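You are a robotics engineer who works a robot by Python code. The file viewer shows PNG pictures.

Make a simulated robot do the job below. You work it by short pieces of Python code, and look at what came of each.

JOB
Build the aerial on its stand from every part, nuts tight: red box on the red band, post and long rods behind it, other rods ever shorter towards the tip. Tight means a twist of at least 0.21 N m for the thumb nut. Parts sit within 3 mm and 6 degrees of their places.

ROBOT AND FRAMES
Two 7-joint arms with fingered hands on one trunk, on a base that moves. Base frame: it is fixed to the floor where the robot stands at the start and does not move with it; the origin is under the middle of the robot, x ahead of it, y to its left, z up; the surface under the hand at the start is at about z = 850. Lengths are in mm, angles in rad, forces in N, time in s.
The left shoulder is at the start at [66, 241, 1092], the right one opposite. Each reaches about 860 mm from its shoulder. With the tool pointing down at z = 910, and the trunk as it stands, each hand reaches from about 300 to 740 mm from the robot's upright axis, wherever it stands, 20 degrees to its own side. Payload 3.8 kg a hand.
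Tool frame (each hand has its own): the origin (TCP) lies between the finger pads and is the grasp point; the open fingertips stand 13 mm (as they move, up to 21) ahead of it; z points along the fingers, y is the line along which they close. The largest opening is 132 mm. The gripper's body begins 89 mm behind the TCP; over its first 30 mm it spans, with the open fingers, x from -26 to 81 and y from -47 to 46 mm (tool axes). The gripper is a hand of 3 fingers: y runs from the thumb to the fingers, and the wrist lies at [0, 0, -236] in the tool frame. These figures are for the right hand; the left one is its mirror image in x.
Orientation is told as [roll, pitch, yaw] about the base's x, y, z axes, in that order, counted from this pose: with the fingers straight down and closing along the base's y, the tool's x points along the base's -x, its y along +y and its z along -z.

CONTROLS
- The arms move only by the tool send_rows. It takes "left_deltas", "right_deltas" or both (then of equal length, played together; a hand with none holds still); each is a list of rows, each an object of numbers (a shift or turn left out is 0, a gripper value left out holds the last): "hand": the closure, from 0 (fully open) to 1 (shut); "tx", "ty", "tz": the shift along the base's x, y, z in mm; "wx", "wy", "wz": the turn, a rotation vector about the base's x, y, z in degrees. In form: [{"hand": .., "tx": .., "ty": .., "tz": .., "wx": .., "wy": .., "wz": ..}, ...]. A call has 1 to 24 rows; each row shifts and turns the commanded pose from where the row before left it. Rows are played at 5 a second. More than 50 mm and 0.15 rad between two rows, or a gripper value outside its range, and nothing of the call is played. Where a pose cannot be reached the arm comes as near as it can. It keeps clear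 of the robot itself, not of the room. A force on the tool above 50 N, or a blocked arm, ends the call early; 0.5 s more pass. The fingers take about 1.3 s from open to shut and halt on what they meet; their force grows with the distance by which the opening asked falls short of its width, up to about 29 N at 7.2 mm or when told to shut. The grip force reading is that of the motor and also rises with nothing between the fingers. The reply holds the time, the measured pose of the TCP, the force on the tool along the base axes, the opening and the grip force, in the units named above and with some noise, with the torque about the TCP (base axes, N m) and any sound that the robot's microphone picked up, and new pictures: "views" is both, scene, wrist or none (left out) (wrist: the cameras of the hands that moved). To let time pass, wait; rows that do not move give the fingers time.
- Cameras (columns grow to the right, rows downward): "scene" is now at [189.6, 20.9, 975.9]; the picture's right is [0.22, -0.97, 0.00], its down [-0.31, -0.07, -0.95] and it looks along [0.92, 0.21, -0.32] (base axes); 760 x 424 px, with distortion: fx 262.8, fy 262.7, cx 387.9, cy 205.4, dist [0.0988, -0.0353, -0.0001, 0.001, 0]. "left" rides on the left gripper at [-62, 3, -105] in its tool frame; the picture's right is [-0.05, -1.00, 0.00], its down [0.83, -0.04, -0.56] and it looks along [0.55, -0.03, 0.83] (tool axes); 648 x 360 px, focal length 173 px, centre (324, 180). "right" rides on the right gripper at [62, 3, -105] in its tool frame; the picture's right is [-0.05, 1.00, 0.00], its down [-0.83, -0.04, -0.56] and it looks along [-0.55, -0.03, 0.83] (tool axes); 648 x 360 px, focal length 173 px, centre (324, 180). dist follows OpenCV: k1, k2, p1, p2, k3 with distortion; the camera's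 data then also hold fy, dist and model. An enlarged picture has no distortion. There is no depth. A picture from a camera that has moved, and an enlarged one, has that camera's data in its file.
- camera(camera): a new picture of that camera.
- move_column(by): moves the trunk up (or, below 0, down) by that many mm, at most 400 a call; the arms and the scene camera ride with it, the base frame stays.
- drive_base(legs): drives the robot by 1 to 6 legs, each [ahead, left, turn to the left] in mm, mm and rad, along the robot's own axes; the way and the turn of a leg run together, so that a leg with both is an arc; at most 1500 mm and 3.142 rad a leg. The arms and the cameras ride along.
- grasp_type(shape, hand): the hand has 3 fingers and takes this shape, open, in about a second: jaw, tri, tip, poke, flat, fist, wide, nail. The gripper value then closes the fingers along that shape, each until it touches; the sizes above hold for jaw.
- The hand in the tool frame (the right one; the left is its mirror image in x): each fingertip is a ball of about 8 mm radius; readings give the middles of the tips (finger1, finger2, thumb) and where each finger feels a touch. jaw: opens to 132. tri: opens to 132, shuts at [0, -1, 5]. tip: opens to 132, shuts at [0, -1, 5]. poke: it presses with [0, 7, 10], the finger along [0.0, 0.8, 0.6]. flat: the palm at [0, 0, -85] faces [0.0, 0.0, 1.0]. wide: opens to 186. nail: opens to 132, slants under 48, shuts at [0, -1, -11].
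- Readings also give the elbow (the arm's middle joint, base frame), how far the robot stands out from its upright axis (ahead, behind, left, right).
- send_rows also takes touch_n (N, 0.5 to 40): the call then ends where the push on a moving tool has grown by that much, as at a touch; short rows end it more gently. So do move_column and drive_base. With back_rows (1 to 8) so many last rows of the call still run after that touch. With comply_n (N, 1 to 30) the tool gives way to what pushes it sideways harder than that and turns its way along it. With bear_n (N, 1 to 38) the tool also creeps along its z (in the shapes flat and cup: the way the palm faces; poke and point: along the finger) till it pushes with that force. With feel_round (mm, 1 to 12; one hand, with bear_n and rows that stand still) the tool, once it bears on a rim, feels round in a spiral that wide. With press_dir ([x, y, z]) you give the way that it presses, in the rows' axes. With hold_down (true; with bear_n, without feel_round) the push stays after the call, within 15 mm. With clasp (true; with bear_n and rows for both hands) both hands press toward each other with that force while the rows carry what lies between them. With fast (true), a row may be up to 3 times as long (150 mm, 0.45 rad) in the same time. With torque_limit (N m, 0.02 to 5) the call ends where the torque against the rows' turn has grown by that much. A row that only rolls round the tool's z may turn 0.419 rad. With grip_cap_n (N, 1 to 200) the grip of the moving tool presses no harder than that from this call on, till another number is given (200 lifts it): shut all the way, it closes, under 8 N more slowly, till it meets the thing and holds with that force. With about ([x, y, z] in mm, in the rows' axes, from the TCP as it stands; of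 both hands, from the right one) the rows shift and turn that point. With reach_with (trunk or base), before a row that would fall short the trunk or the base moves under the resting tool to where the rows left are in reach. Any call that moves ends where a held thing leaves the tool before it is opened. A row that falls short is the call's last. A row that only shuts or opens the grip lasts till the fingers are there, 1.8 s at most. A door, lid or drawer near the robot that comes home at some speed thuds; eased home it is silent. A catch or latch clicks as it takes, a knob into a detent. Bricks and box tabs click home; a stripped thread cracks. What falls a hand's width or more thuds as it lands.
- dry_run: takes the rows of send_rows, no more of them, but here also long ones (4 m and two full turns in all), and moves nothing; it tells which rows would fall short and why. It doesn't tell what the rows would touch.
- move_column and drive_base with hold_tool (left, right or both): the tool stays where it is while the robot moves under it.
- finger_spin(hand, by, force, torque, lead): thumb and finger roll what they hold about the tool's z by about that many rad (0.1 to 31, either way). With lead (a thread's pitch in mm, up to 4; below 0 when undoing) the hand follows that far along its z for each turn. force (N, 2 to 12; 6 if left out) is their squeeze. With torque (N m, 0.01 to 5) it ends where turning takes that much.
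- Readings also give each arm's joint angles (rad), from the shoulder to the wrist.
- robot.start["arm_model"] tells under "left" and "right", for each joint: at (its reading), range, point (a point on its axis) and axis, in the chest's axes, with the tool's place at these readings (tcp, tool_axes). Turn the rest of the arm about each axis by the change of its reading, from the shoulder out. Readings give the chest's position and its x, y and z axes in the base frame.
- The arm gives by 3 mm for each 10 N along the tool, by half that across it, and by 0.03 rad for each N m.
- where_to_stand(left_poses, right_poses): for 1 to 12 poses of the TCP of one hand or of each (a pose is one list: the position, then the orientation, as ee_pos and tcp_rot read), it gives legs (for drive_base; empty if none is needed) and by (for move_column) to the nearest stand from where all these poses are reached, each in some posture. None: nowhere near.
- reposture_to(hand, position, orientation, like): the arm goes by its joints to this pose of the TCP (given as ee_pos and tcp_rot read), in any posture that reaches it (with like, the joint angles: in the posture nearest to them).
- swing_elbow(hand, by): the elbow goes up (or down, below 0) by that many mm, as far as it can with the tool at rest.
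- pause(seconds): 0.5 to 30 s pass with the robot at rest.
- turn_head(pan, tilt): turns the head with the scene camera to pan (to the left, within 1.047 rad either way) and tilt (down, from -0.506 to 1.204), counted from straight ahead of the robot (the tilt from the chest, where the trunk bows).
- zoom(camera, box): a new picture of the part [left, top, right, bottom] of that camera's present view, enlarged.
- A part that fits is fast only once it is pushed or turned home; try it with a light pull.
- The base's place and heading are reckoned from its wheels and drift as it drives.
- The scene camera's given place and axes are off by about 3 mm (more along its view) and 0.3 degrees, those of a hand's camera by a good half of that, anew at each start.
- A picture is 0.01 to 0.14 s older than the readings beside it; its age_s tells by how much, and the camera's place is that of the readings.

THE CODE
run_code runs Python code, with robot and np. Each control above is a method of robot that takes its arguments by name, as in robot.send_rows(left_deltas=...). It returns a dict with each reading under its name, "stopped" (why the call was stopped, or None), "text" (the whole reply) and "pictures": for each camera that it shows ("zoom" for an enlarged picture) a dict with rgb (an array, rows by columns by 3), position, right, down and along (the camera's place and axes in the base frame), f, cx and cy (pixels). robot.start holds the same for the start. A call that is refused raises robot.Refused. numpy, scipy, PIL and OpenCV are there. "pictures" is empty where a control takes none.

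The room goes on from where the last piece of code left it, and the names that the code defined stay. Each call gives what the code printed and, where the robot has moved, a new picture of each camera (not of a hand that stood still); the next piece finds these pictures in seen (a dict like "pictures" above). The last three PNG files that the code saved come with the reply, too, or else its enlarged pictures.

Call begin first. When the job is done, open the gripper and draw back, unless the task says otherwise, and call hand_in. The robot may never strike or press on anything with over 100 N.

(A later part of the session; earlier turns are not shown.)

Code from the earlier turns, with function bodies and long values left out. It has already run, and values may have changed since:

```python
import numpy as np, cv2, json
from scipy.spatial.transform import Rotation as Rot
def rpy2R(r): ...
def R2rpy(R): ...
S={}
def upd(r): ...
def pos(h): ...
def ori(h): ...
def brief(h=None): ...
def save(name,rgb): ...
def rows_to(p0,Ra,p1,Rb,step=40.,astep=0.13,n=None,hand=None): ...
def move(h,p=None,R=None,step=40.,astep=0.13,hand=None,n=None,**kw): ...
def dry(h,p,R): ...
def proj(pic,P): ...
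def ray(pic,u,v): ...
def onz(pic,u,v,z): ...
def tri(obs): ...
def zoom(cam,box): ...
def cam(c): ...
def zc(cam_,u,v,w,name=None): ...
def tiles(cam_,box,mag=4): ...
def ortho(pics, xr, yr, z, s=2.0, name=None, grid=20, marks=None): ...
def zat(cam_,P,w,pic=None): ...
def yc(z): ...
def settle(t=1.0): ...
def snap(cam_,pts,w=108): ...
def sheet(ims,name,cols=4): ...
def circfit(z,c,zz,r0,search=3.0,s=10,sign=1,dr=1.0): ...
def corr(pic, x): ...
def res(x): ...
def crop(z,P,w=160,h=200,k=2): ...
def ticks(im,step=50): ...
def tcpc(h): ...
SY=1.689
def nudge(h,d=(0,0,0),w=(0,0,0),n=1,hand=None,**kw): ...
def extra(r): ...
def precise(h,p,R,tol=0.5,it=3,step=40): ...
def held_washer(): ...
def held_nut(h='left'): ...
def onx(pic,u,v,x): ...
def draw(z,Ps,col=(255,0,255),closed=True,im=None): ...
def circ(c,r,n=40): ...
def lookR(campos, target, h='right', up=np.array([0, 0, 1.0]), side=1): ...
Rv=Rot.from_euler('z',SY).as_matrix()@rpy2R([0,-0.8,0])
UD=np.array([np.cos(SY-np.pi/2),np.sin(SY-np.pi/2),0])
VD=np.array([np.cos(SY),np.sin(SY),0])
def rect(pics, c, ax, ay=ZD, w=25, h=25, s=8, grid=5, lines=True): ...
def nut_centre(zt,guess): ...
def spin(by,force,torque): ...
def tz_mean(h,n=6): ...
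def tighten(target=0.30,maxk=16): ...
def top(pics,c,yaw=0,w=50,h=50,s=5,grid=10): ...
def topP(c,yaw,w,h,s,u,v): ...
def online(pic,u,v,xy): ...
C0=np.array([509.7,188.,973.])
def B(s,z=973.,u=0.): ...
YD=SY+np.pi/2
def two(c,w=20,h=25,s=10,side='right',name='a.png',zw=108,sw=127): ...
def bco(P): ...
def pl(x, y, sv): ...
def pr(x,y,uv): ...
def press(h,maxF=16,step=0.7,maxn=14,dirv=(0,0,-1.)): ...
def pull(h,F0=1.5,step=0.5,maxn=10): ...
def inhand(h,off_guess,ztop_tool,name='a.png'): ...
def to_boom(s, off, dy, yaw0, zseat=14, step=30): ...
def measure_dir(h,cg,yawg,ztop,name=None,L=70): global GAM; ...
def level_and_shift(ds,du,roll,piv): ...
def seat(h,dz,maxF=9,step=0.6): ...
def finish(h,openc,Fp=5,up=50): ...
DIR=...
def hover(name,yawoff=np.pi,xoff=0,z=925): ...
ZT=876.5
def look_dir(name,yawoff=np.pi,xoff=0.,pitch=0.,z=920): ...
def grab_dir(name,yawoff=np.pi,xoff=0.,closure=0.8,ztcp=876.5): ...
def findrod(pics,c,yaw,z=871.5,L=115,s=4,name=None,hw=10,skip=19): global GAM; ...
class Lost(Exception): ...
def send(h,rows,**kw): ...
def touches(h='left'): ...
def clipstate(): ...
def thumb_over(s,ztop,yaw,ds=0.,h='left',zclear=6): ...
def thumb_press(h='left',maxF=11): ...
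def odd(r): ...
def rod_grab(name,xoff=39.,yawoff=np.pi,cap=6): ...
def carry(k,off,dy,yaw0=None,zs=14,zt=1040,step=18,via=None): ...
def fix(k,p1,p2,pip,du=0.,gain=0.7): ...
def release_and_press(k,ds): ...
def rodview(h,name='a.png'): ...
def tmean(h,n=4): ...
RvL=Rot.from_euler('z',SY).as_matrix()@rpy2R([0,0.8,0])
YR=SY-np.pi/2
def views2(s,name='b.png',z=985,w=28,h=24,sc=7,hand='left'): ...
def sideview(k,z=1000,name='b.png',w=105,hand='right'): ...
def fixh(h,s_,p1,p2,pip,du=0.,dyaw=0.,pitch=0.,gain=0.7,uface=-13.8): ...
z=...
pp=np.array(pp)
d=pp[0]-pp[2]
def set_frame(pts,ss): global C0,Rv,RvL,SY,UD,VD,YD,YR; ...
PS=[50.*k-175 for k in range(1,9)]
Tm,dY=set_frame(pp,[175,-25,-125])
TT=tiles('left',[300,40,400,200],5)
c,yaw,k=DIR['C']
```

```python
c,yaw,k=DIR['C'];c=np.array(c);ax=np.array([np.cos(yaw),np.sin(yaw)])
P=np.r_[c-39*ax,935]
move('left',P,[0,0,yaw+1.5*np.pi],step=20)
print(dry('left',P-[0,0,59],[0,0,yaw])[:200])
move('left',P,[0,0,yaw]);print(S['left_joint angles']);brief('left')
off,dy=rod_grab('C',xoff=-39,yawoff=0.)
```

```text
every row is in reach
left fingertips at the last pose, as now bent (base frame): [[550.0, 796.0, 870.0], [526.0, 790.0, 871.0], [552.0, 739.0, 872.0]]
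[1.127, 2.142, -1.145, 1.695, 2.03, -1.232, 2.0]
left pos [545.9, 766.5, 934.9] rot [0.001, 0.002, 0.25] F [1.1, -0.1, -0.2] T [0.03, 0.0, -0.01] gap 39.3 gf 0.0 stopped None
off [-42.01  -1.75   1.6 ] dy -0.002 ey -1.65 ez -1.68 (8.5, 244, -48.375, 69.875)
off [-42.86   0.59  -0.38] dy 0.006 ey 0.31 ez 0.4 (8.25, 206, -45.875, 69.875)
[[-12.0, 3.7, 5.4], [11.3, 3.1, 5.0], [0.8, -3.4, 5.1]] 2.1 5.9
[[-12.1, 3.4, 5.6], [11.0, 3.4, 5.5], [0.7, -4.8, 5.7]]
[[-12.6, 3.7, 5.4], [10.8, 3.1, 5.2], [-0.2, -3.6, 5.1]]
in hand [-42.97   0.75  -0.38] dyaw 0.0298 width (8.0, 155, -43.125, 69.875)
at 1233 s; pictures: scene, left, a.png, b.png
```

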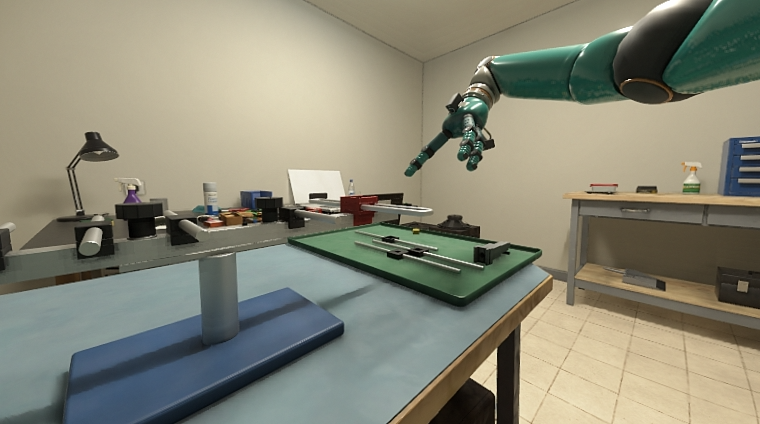

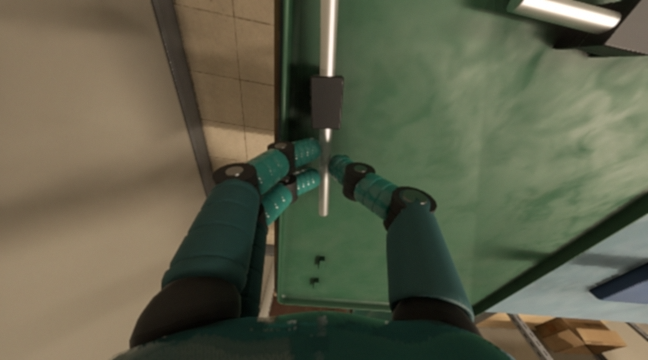

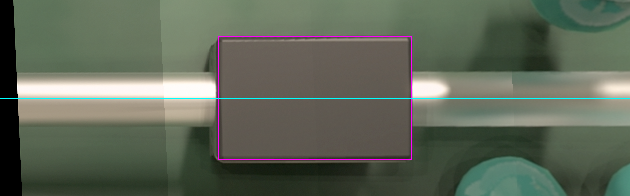

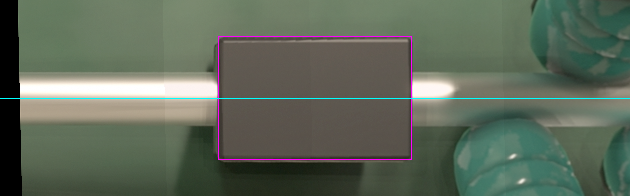

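```python
nudge('left',[0,0,18],n=3)
move('left',[470,640,900],step=15)
move('left',[490,630,900],[0,0,4.9],astep=0.1);move('left',[510,620,900],[0,0,YD],astep=0.1)
print(tmean('left',4),S['left_joint angles'])
off,dy=inhand('left',off[:2],-0.2,'b.png')
```

```text
[[-12.1, 4.1, 6.6], [11.4, 3.2, 4.8], [-0.2, -5.4, 4.8]] [1.196, 2.028, -1.059, 2.122, 1.817, -1.21, -0.681]
in hand [-42.83   0.1   -0.2 ] dyaw 0.0133 width (7.75, 203, -43.125, 69.875)
at 1246 s; pictures: scene, left, b.png
```

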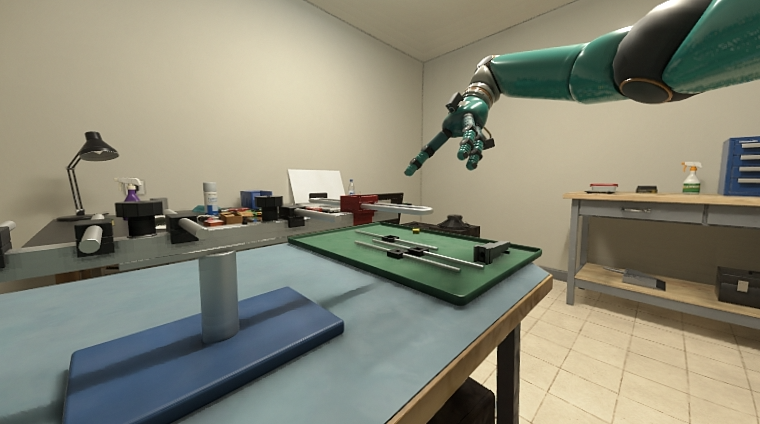

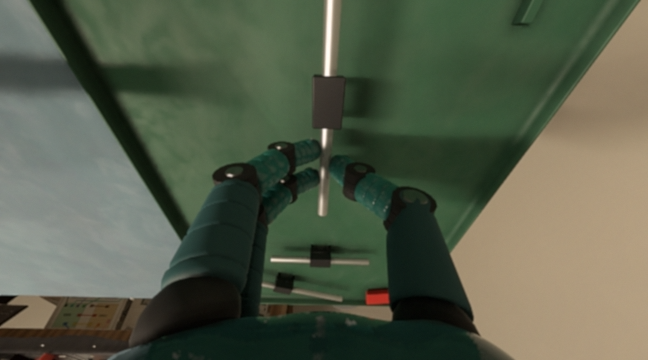

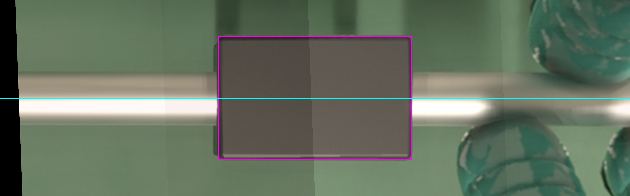

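```python
r=nudge('left',[0,0,-26],n=20,touch_n=1.0);print(tcpc('left'),pos('left'))
send('left',[{'hand':0.86}],grip_cap_n=200);settle(0.5)
t=tcpc('left');R=ori('left');cc,yw,wd=measure_dir('left',(t+R@off)[:2],YR,ZT,'a.png');DIR['C']=(cc[:2].tolist(),yw,2);print(cc,yw)
def rod_grab(name,xoff=39.,yawoff=np.pi,cap=6,ZG=876.0):
    c,yaw,k=DIR[name];c=np.array(c);ax=np.array([np.cos(yaw),np.sin(yaw)]);o=[0,0,yaw+yawoff]
    send('left',[{'hand':0.86}],grip_cap_n=200)
    P=np.r_[c+xoff*ax,890];precise('left',P,o,it=2,step=15)
    t=tcpc('left');r=nudge('left',[0,0,ZG-t[2]],n=8,touch_n=2);settle(0.7)
    if r['stopped']: raise Lost('touch')
    for i in range(3):
        t=tcpc('left');R=ori('left');tx=R[:,0];ty=np.arctan2(tx[1],tx[0])
        cc,yw,wd=measure_dir('left',c,ty,ZT,'a.png');off=R.T@(cc-t);dy=(yw-ty+np.pi)%(2*np.pi)-np.pi
        ey=off[1]+off[0]*dy;ez=ZG-(0.5*t[2]+0.5*pos('left')[2])
        print('off',off,'dy',round(dy,3),'ey',round(ey,2),'ez',round(ez,2),wd)
        if abs(ey-0.2)<0.8 and abs(ez)<0.7 and abs(dy)<0.02: break
        nudge('left',R[:,1]*(ey-0.2)*0.6+[0,0,ez*0.5],[0,0,dy]);settle(0.7)
    r=send('left',[{'hand':1.0}],grip_cap_n=cap);print(touches(),S['left_finger_gap'],S['left_finger_force'])
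    nudge('left',[0,0,5],n=3);print(touches());settle(2);print(touches())
    return inhand('left',off[:2],-0.4,'b.png')
off,dy=rod_grab('C')
```

```text
STOPPED: stopped in row 20 (left hand): the force on the tool changed by as much as was asked; the commanded pose now l
[510.14 618.4  875.78] [509.3 618.3 875.4]
[467.77 613.96 876.5 ] 0.12197020712577762
off [-39.09  -0.05  -0.37] dy -0.0 ey -0.03 ez 0.17 (8.0, 259, -47.125, 69.875)
[[-12.1, 2.5, 3.9], [10.8, 3.4, 4.1], [-0.1, -5.3, 4.7]] 4.4 5.9
[[-12.0, 3.1, 4.4], [11.9, 3.2, 3.5], [-0.1, -5.2, 3.9]]
[[-12.3, 2.2, 3.9], [11.0, 2.9, 3.9], [0.0, -4.2, 3.6]]
in hand [-39.08  -0.32  -0.4 ] dyaw 0.0136 width (7.75, 196, -46.875, 69.875)
at 1264 s; pictures: scene, left, a.png, b.png
```

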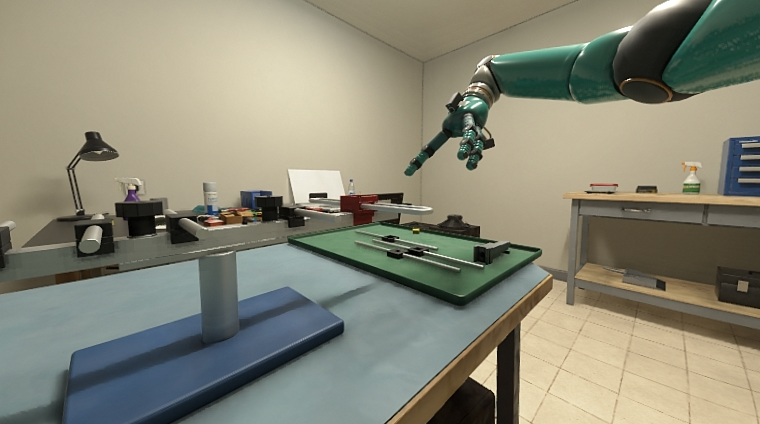

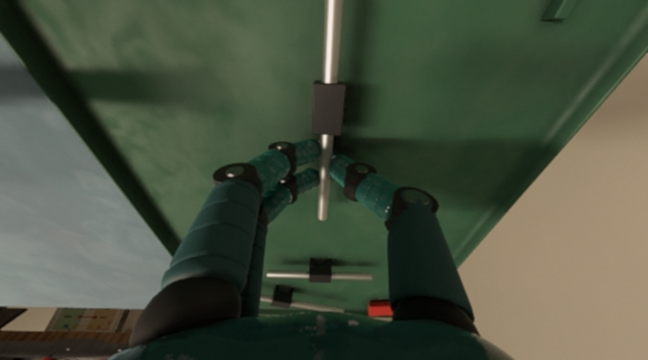

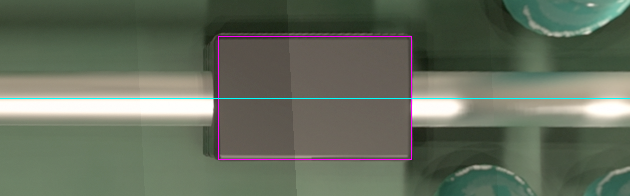

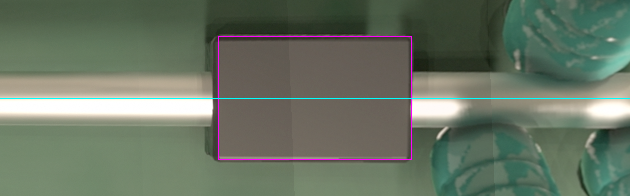

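```python
off[2]=-1.2
carry(2,off,dy,zs=17)
sideview(2)
```

```text
[[-10.5, 2.8, 4.5], [11.7, 2.5, 4.3], [0.9, -5.3, 4.5]]
[[-12.1, 2.7, 3.7], [10.6, 2.8, 3.7], [-0.4, -5.0, 3.0]]
left pos [552.6, 175.0, 1000.9] rot [0.0, 0.003, -3.021] F [0.5, -0.1, -0.1] T [-0.02, 0.0, -0.03] gap 4.2 gf 6.2 stopped None
[[-12.3, 2.6, 4.2], [10.8, 2.6, 4.2], [0.3, -5.5, 3.1]]
at 1281 s; pictures: scene, left, c.png, b.png
```

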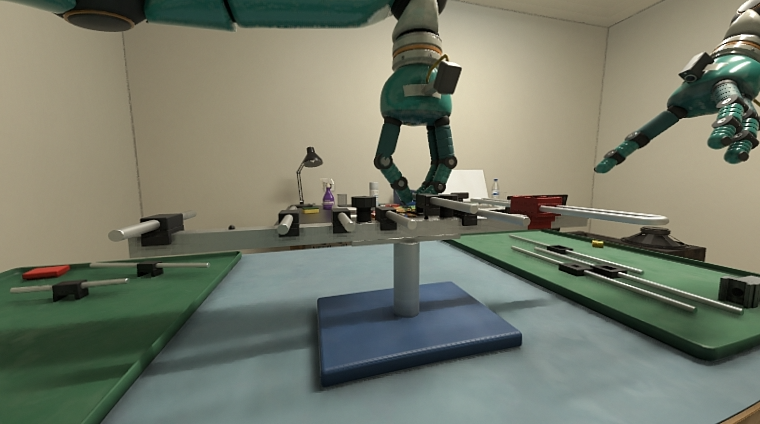

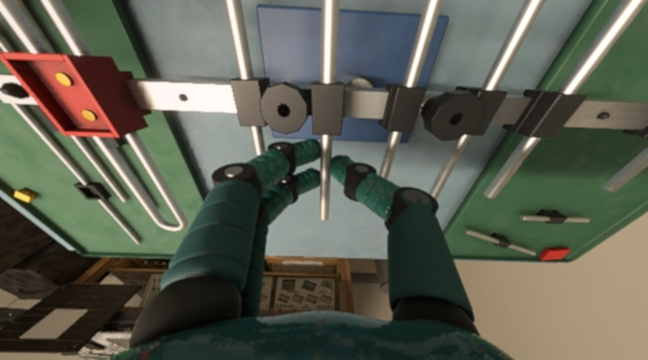

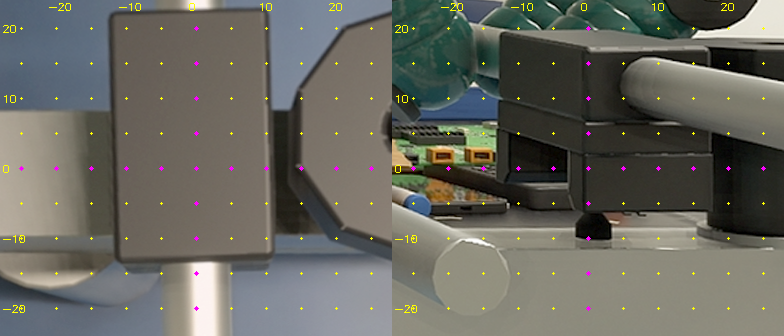

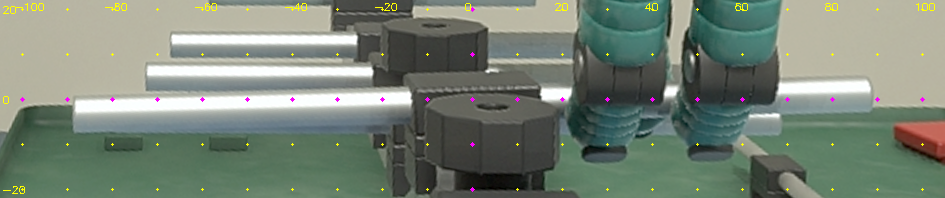

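```python
zz=fixh('left',PS[2],(583,210),(711,212),(593,232),-0.7,-0.022,0.024)
nudge('left',[0,0,-3],n=2);settle(0.6)
views2(PS[2],name='c.png')
```

```text
ds -0.6 roll 0.016 w 17.3 z 8.1 pip [ -0.   -25.71   2.86]
at 1283 s; pictures: scene, left, c.png
```

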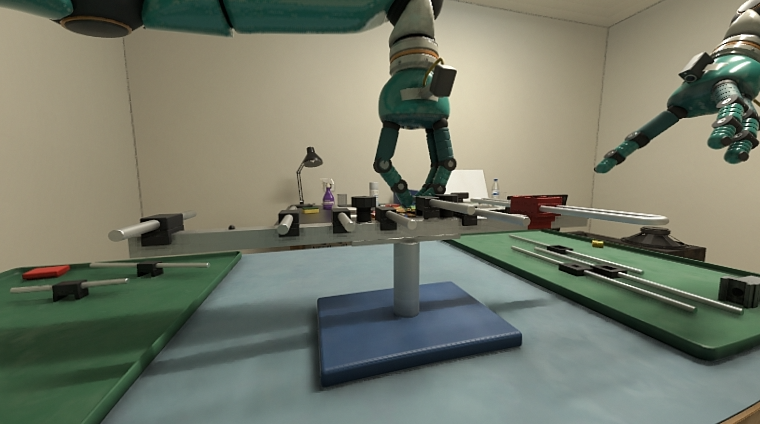

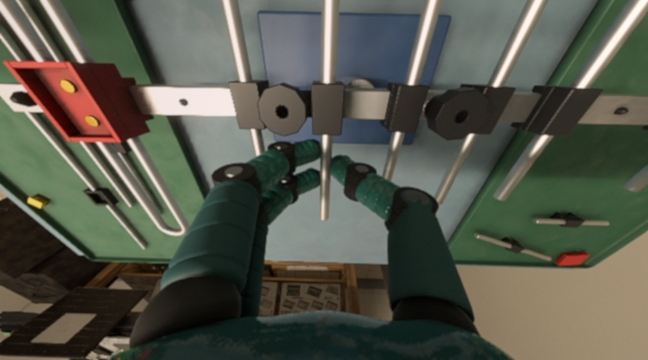

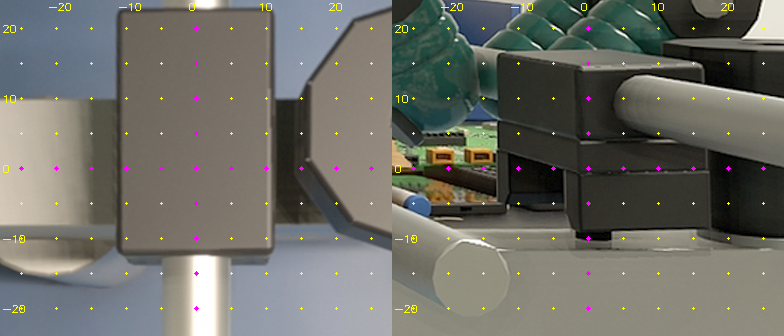

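```python
zz=fixh('left',PS[2],(580,231.5),(709,229.5),(593,235),-1.2)
r=nudge('left',[0,0,-(zz+6.8)],n=16,touch_n=1.2);odd(r);print(touches(),tcpc('left'),S['left_mean force'])
views2(PS[2],z=980,h=20,name='c.png')
```

```text
ds -0.01 roll -0.016 w 17.4 z 5.5 pip [ -0.   -25.71   2.43]
[[-12.1, 3.5, 4.0], [11.5, 3.0, 4.1], [-0.8, -4.0, 2.9]] [553.17 174.67 984.21] [0.21, 0.01, 0.91]
at 1289 s; pictures: scene, left, c.png
```

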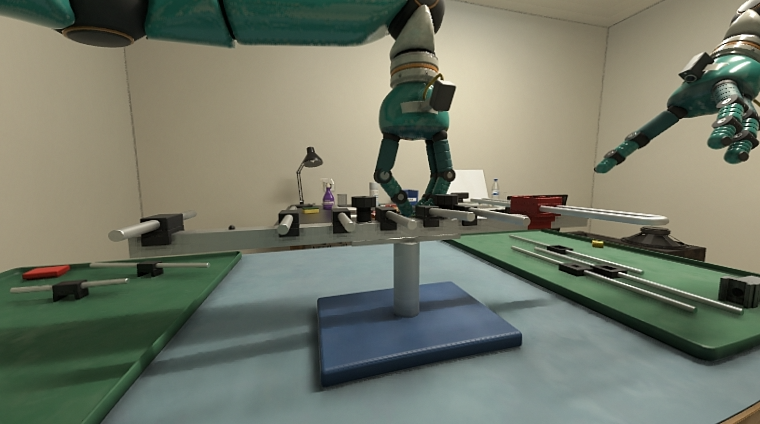

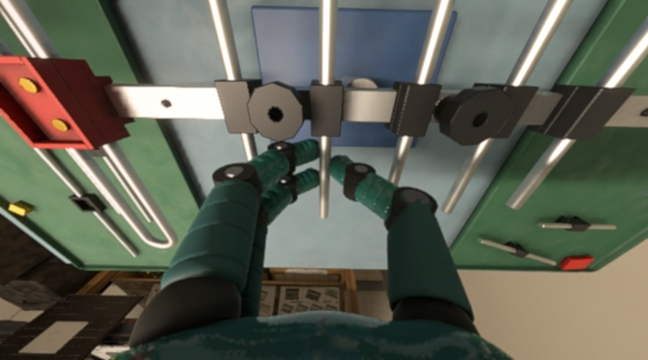

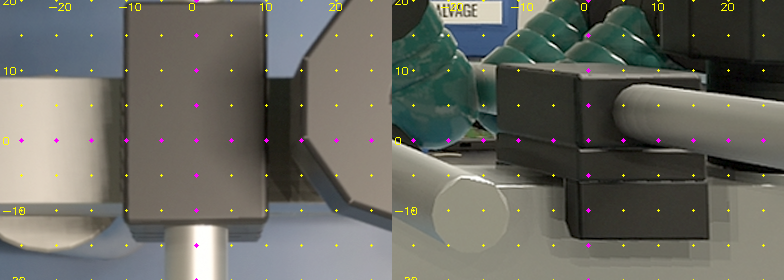

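```python
release_and_press(2,1.5)
```

```text
STOPPED: stopped in row 8 (left hand): the force on the tool changed by as much as was asked; the commanded pose now li
[ 587.63  181.56 1002.52] [0.66, -0.23, 0.79] [-, -, [-0.2, -74.2, 11.9]]
0 1000.8 [-0.33 -0.29  1.29]
   >> ['heard: snap']
1 999.5 [0.72 0.47 3.01]
2 999.7 [0.41 0.67 3.07]
3 999.2 [-0.1   0.96  4.8 ]
snap [-, -, [0.5, -74.5, 11.9]]
at 1311 s; pictures: scene, left, b.png, c.png
```

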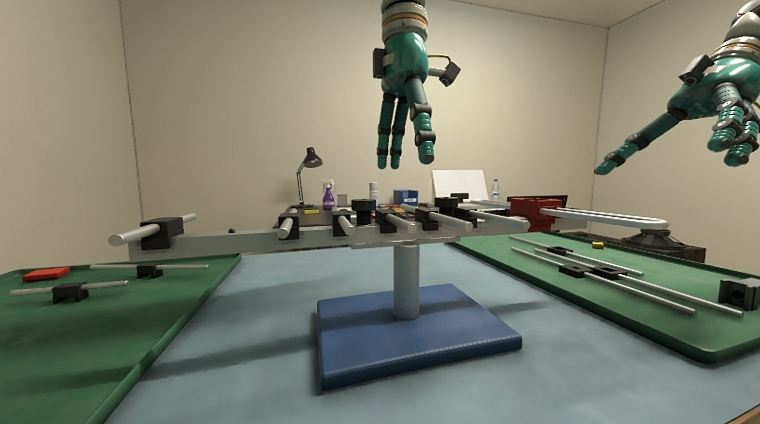

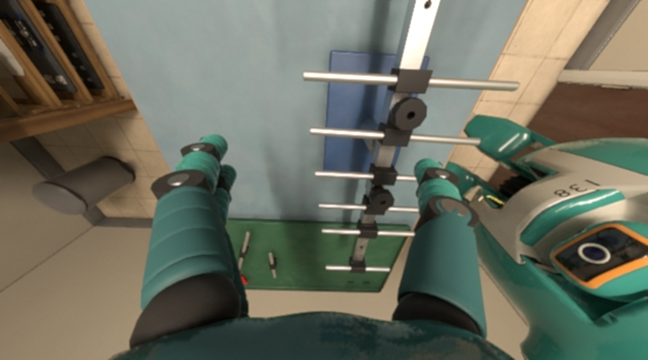

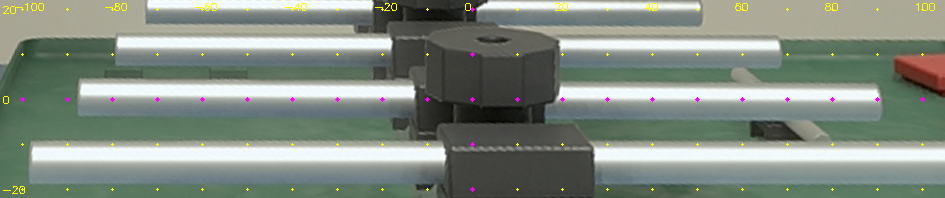

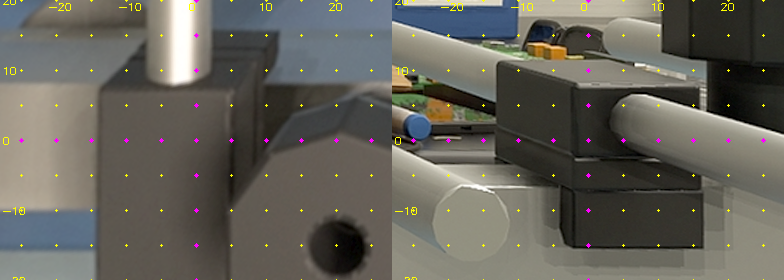

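```python
look_dir('B')
res_=grab_dir('B')
off,dy=res_
carry(6,off,dy,zs=14,step=25)
```

```text
B [661.86 639.51 876.5 ] 1.6952648600574824 (8.0, 376, -64.875, 66.875)
at [661.21 639.41 878.21] want [661.86 639.51]
left pos [662.8, 639.4, 874.9] rot [-0.002, 0.0, -1.441] F [0.0, 0.6, -0.1] T [0.0, -0.03, -0.02] gap 13.9 gf 28.8 stopped None
['left_touch: [[-12.4, 9.6, 4.7], [11.0, 8.9, 5.4], [-0.4, -8.0, 4.1]]']
['left_touch: [[-11.3, 10.0, 3.8], [10.8, 9.8, 5.4], [0.6, -7.1, 3.4]]']
in hand [ 0.31  0.6  -0.69] dyaw 0.0269 width (8.5, 362, -64.375, 69.875)
[[-11.9, 10.3, 4.0], [10.8, 9.0, 5.3], [-0.2, -7.3, 4.3]]
[[-12.0, 9.5, 4.1], [11.1, 8.5, 5.0], [-0.7, -7.5, 3.8]]
left pos [488.4, 369.6, 1000.1] rot [0.0, 0.002, -3.042] F [-0.1, 0.0, -0.4] T [0.0, 0.01, -0.02] gap 13.8 gf 29.2 stopped None
[[-12.3, 9.1, 4.2], [11.3, 9.5, 4.5], [-0.5, -9.0, 3.8]]
at 1348 s; pictures: scene, left, a.png, b.png, c.png
```

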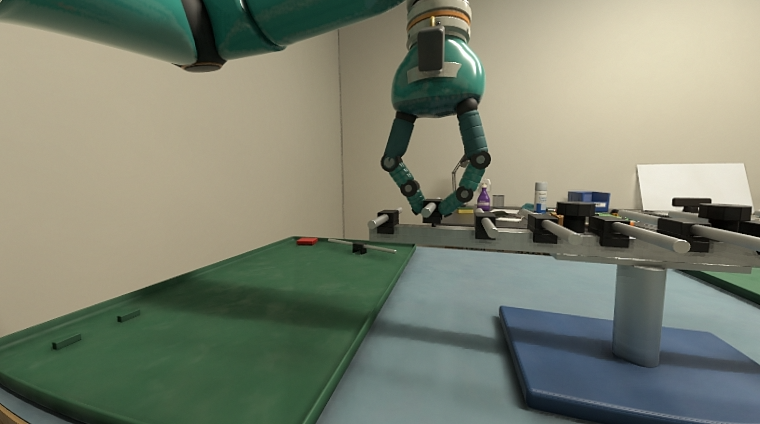

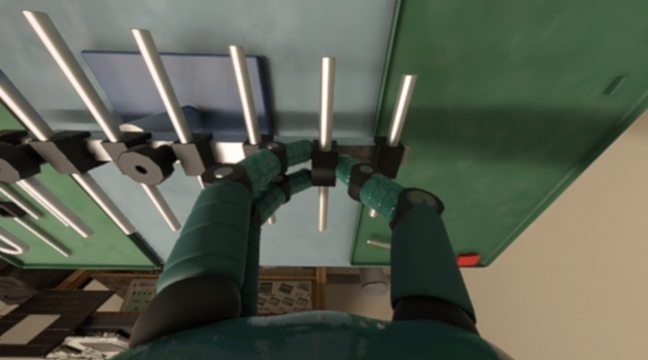

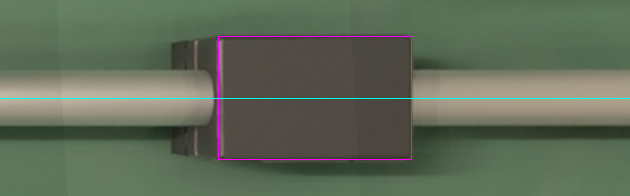

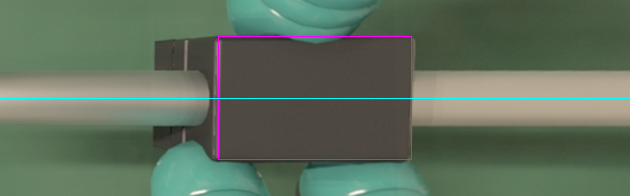

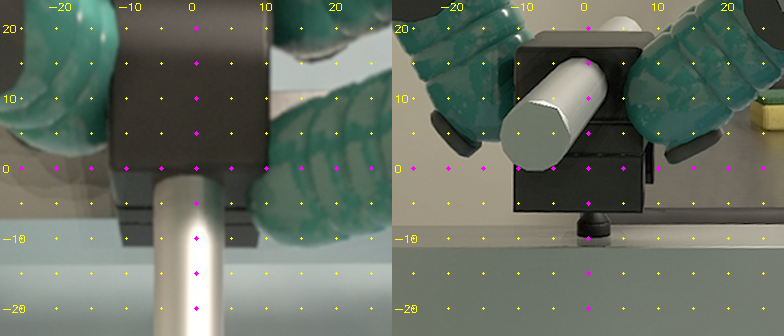

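```python
zz=fixh('left',PS[6],(514,210),(643,212),(594,232),-1.5)
ok=seat('left',17,maxF=11)
views2(PS[6],z=980,h=18,name='c.png')
```

```text
ds 0.82 roll 0.016 w 17.4 z 8.4 pip [ -0.   174.14   2.86]
STOPPED: stopped in row 18 (left hand): the force on the tool changed by as much as was asked; the commanded pose now l
touch [488.86 367.57 988.62] [0.11, 0.11, 0.26]
0 [488.86 367.47 988.52] [0.28 0.13 2.83]
1 [488.86 367.47 988.52] [ 0.5  -0.07  2.3 ]
2 [489.02 367.8  988.42] [-1.48 -0.29  4.83]
3 [489.27 367.48 988.57] [0.01 0.15 5.  ]
4 [489.07 368.48 989.17] [0.25 0.98 7.01]
5 [488.94 368.69 988.97] [0.28 0.86 9.1 ]
6 [488.94 368.69 988.97] [0.25 1.29 8.89]
7 [488.94 368.69 988.97] [0.15 1.08 9.28]
8 [488.94 368.69 988.97] [0.2  1.03 8.78]
9 [489.   368.28 986.65] [-0.33  2.13 12.  ]
at 1362 s; pictures: scene, left, c.png
```

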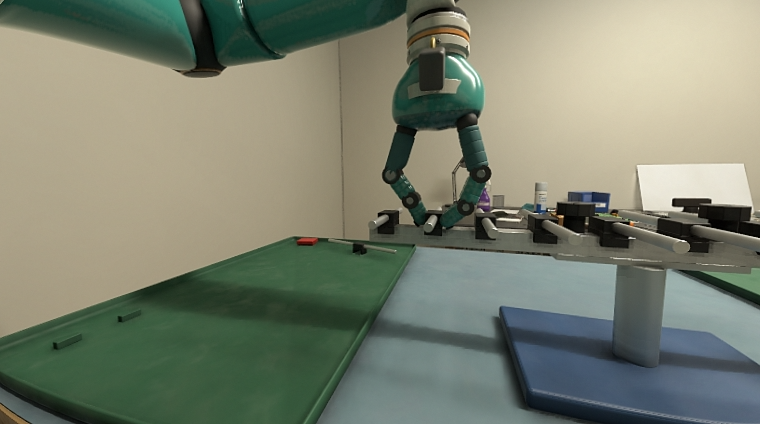

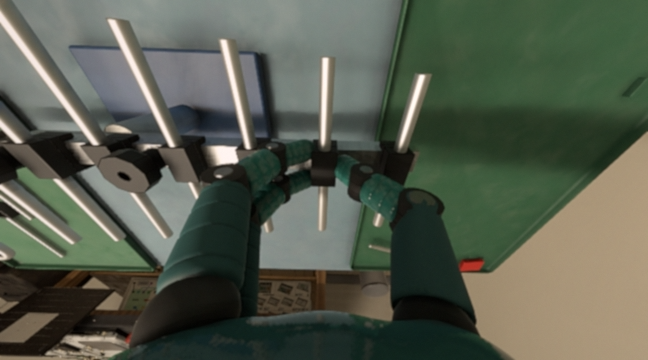

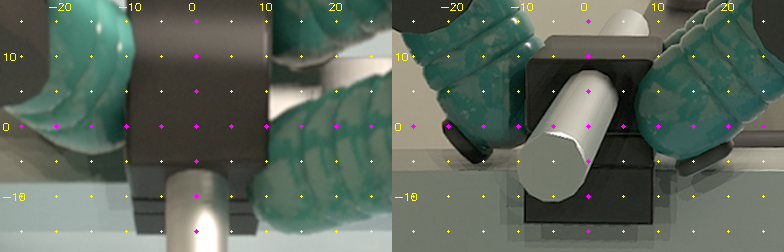

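```python
for i in range(10):
    nudge('left',[0,0,0.8]);settle(0.5)
    if S['left_mean force'][2]<1.5: break
print(S['left_mean force'])
r=send('left',[{'hand':0.79}],grip_cap_n=200);odd(r);r=settle(0.5);odd(r)
nudge('left',[0,0,60],n=6)
views2(PS[6],z=980,h=18,name='a.png')
send('left',[{'hand':0.0}])
thumb_over(PS[6],987.5,SY+np.pi,0)
ok=thumb_press()
nudge('left',[0,0,55],n=5);settle(0.5)
views2(PS[6],z=980,h=20,name='c.png')
```

```text
[-0.31, -0.28, 0.26]
STOPPED: stopped in row 4 (left hand): the force on the tool changed by as much as was asked; the commanded pose now li
   >> ['heard: snap']
[ 559.67  377.95 1000.3 ] [0.61, -0.12, 1.69] [-, -, [-0.4, -74.6, 11.8]]
0 999.6 [0.8  0.13 2.05]
1 999.5 [ 0.39 -0.42  3.08]
2 1001.2 [0.83 0.45 4.52]
snap [-, -, [0.0, -75.1, 10.3]]
at 1387 s; pictures: scene, right, left, a.png, c.png
```

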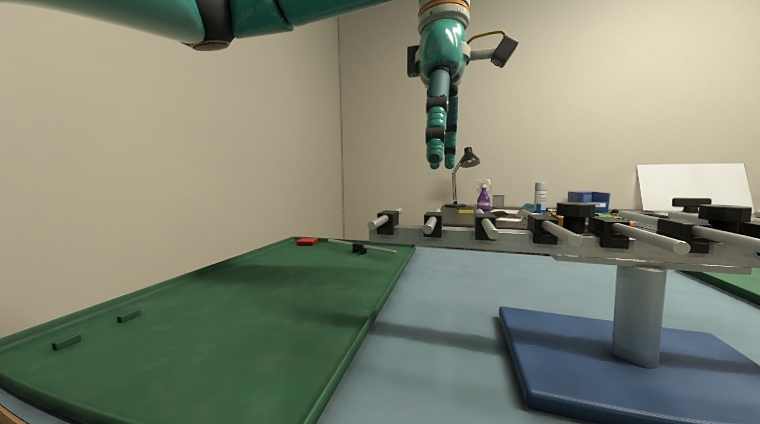

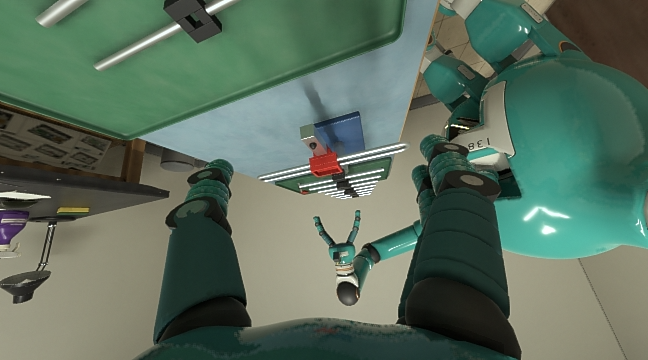

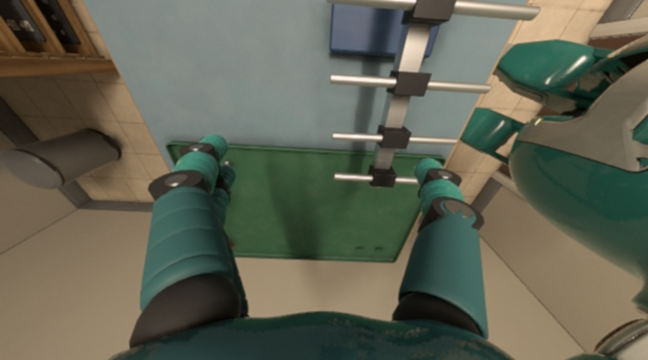

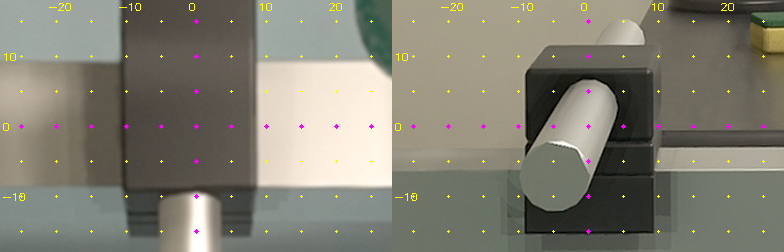

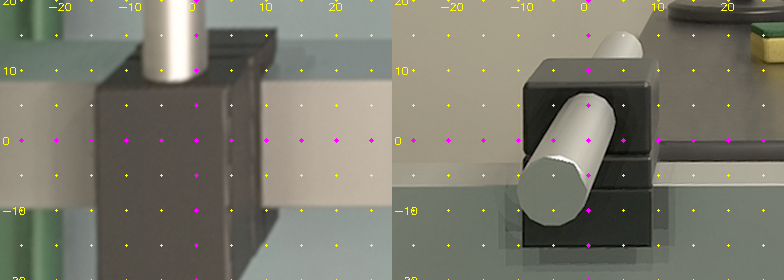

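```python
move('left',[600,520,1050],[0,0,4.5],step=30)
hover('A',np.pi,47)
look_dir('A',xoff=25)
hover('A',np.pi,47)
```

```text
every row is in reach
left fingertips at the last pose, as now bent (base frame): [[819.0, 613.0, 871.0], [824.0, 636.0, 871.0], [675.0, 655.0, 872.0]]
A [743.17 594.12 876.5 ] 1.3605872008848034 (7.625, 408, -69.875, 69.875)
every row is in reach
left fingertips at the last pose, as now bent (base frame): [[778.0, 623.0, 870.0], [784.0, 647.0, 870.0], [725.0, 647.0, 871.0]]
at 1396 s; pictures: scene, left, a.png
```

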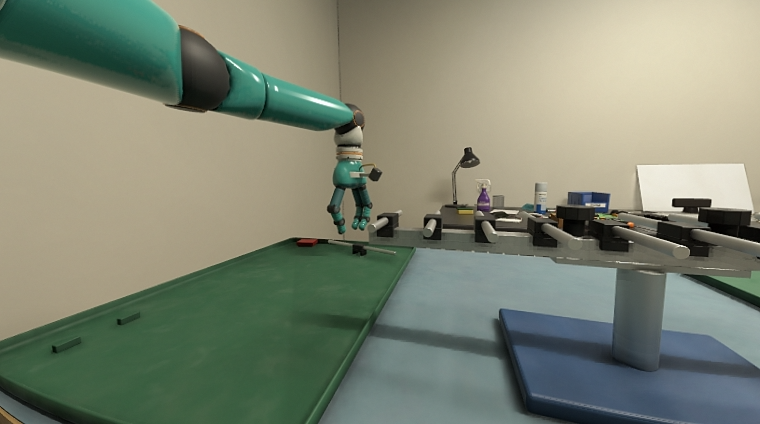

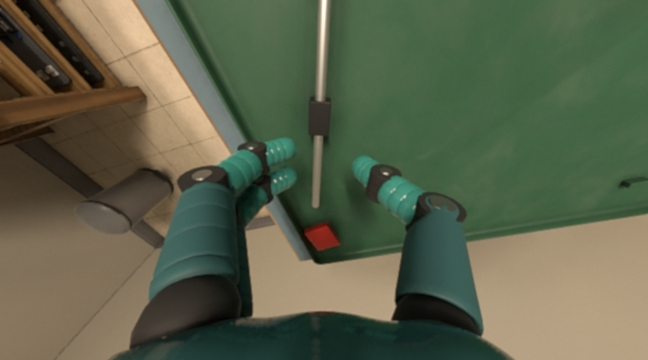

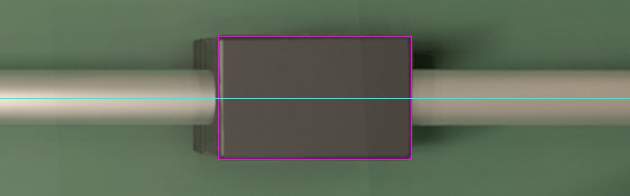

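```python
off,dy=rod_grab('A',xoff=47,ZG=876.2)
print(dry('left',to_boom(PS[0],off,dy,YD,0)[0],[0,0,YD])[:150])
```

```text
off [-47.07   0.26   0.12] dy 0.002 ey 0.19 ez -1.01 (7.0, 157, -38.625, 69.875)
off [-46.82   0.22  -0.58] dy 0.002 ey 0.15 ez -0.01 (7.0, 158, -37.125, 69.875)
[[-11.8, 4.1, 5.0], [10.7, 3.4, 4.6], [0.3, -4.3, 3.9]] 4.5 5.8
[[-11.7, 5.5, 4.9], [11.2, 4.4, 4.6], [-0.1, -4.5, 3.9]]
[[-11.5, 4.4, 5.0], [10.7, 3.9, 4.8], [0.3, -4.1, 3.8]]
in hand [-46.93   0.68  -0.4 ] dyaw 0.0122 width (7.0, 133, -39.125, 69.875)
every row is in reach
left fingertips at the last pose, as now bent (base frame): [[562.0, 63.0, 982.0], [586.0, 67.0, 982.0], [571.0, 87.0, 983.0]]
at 1410 s; pictures: scene, left, a.png, b.png
```

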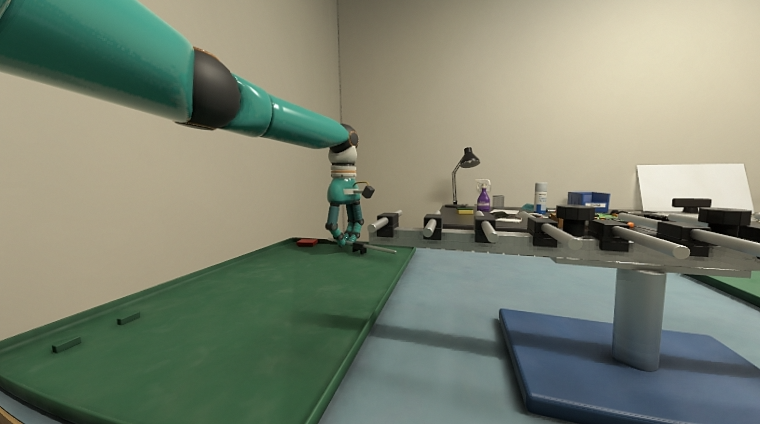

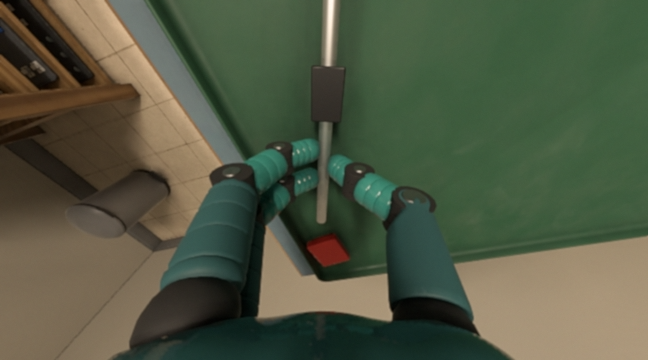

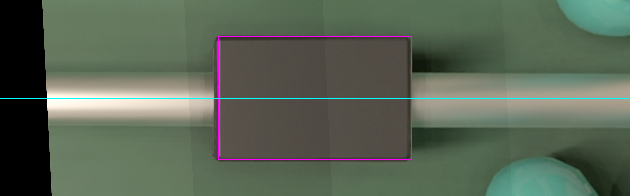

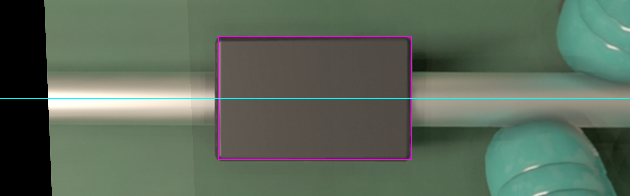

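```python
move('left',pos('left')+[-25,0,30],step=12)
carry(0,off,0.006,zs=18,zt=1045)
sideview(0)
```

```text
[[-10.7, 3.8, 4.4], [12.7, 4.0, 5.8], [-0.8, -4.1, 4.2]]
[[-11.9, 3.8, 4.5], [11.4, 4.7, 4.0], [0.4, -3.5, 4.1]]
left pos [574.0, 77.5, 1004.2] rot [-0.002, -0.011, -3.017] F [0.2, 0.6, -0.1] T [-0.01, -0.01, -0.01] gap 4.3 gf 6.0 stopped None
[[-12.6, 5.1, 4.3], [11.4, 4.0, 4.9], [0.9, -4.2, 3.4]]
at 1431 s; pictures: scene, left, c.png, b.png
```

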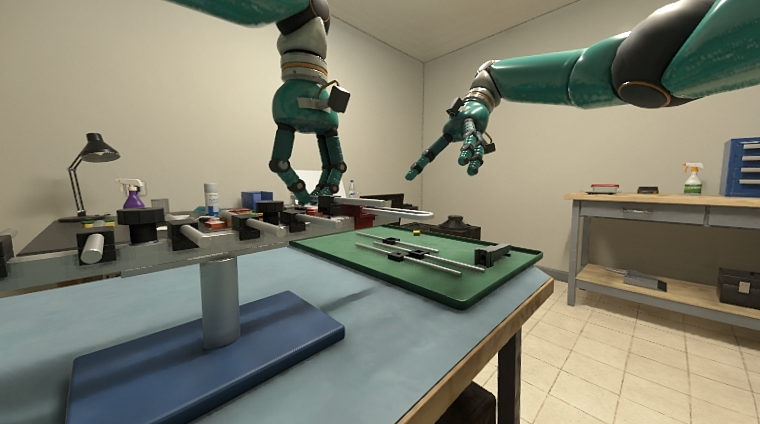

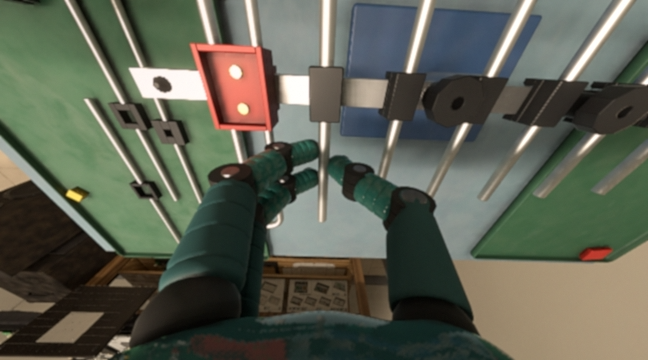

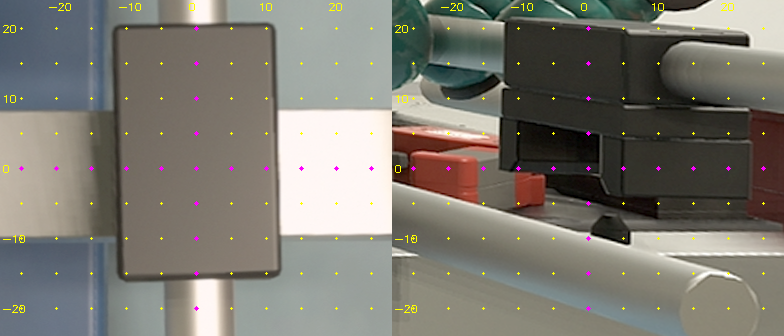

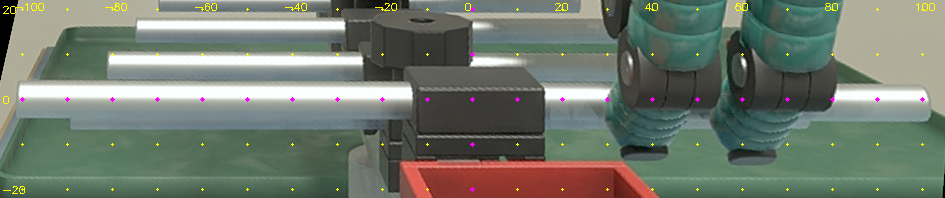

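```python
zz=fixh('left',PS[0],(622,196),(750,199),(610,235),-0.9,-0.013,-0.004)
nudge('left',[0,0,-5],n=3);settle(0.6)
views2(PS[0],name='c.png')
```

```text
ds -0.95 roll 0.023 w 17.4 z 10.1 pip [  -0.   -128.14    2.43]
at 1434 s; pictures: scene, left, c.png
```

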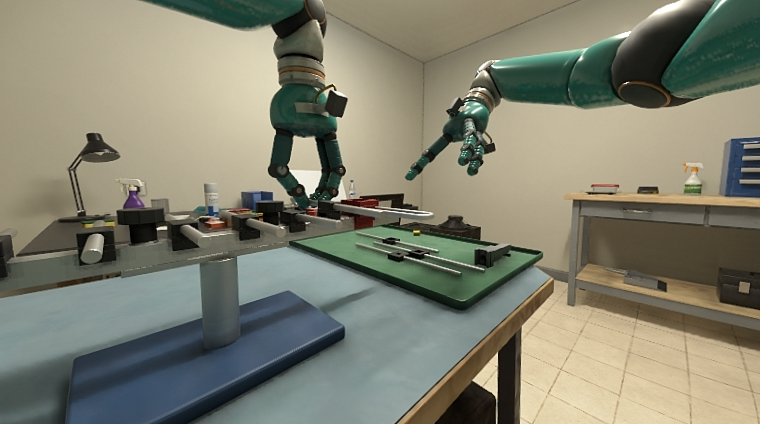

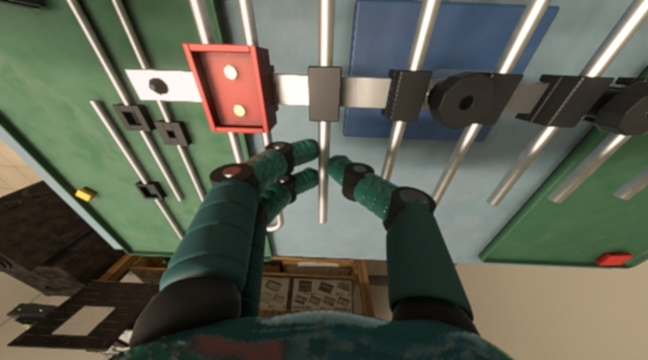

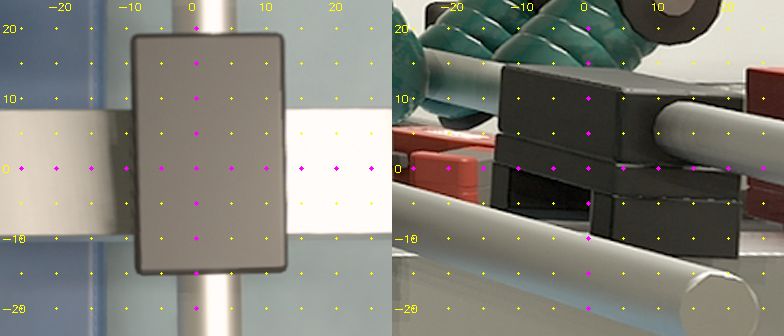

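```python
print(touches(),S['left_mean force'],S['left_ee_pos'],S['left_tcp_rot'],S['left_joint angles'],cam('scene')['position'],S['chest position'])
print(pr(612,254,-14.5),pr(738,259,-14.5))
sideview(0,z=990)
```

```text
[[-12.2, 4.4, 4.7], [11.3, 3.8, 4.3], [-0.1, -3.4, 4.0]] [0.0, -0.18, -0.16] [573.3, 78.2, 998.5] [0.023, -0.003, -3.03] [2.072, 0.347, -1.22, 0.838, 1.634, -1.698, -0.202] [ 205.9  217.8 1027.5] [57.4, 298.8, 1127.4]
[ -14.5  -119.17    2.37] [ -14.5  -136.29    1.69]
at 1434 s; pictures: scene, b.png
```

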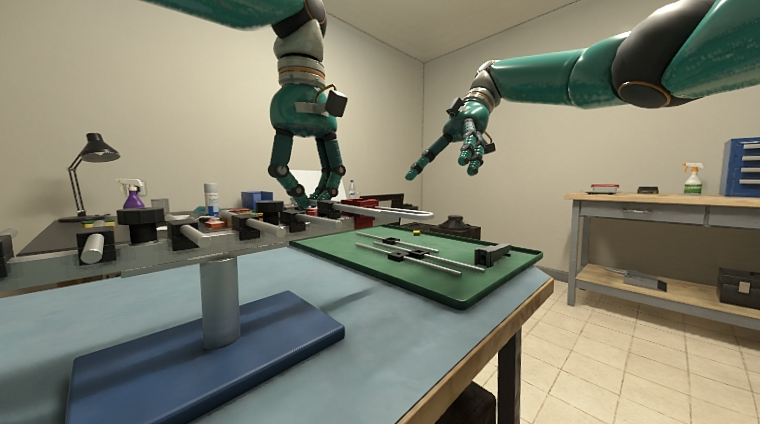

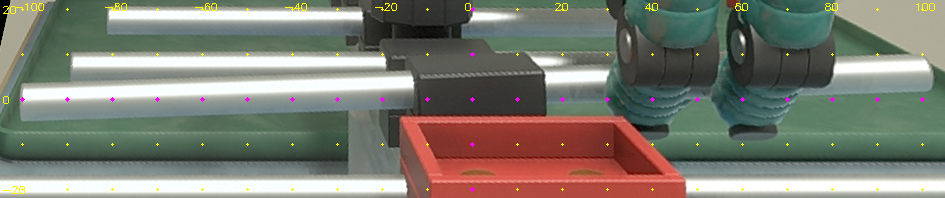

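```python
zz=fixh('left',PS[0],(612,254),(738,259),(610,235),-0.7,0,0.033)
r=nudge('left',[0,0,-(zz+7.3)],n=12,touch_n=1.2);odd(r);print(touches(),tcpc('left'),S['left_mean force'])
views2(PS[0],z=980,h=20,name='c.png');sideview(0,z=990)
```

```text
ds 0.41 roll 0.04 w 17.1 z 2.0 pip [  -0.   -128.14    2.43]
[[-12.4, 5.6, 5.8], [11.2, 4.0, 5.1], [-0.2, -4.8, 3.9]] [573.58  78.44 989.  ] [0.18, -0.32, -0.08]
at 1439 s; pictures: scene, left, c.png, b.png
```

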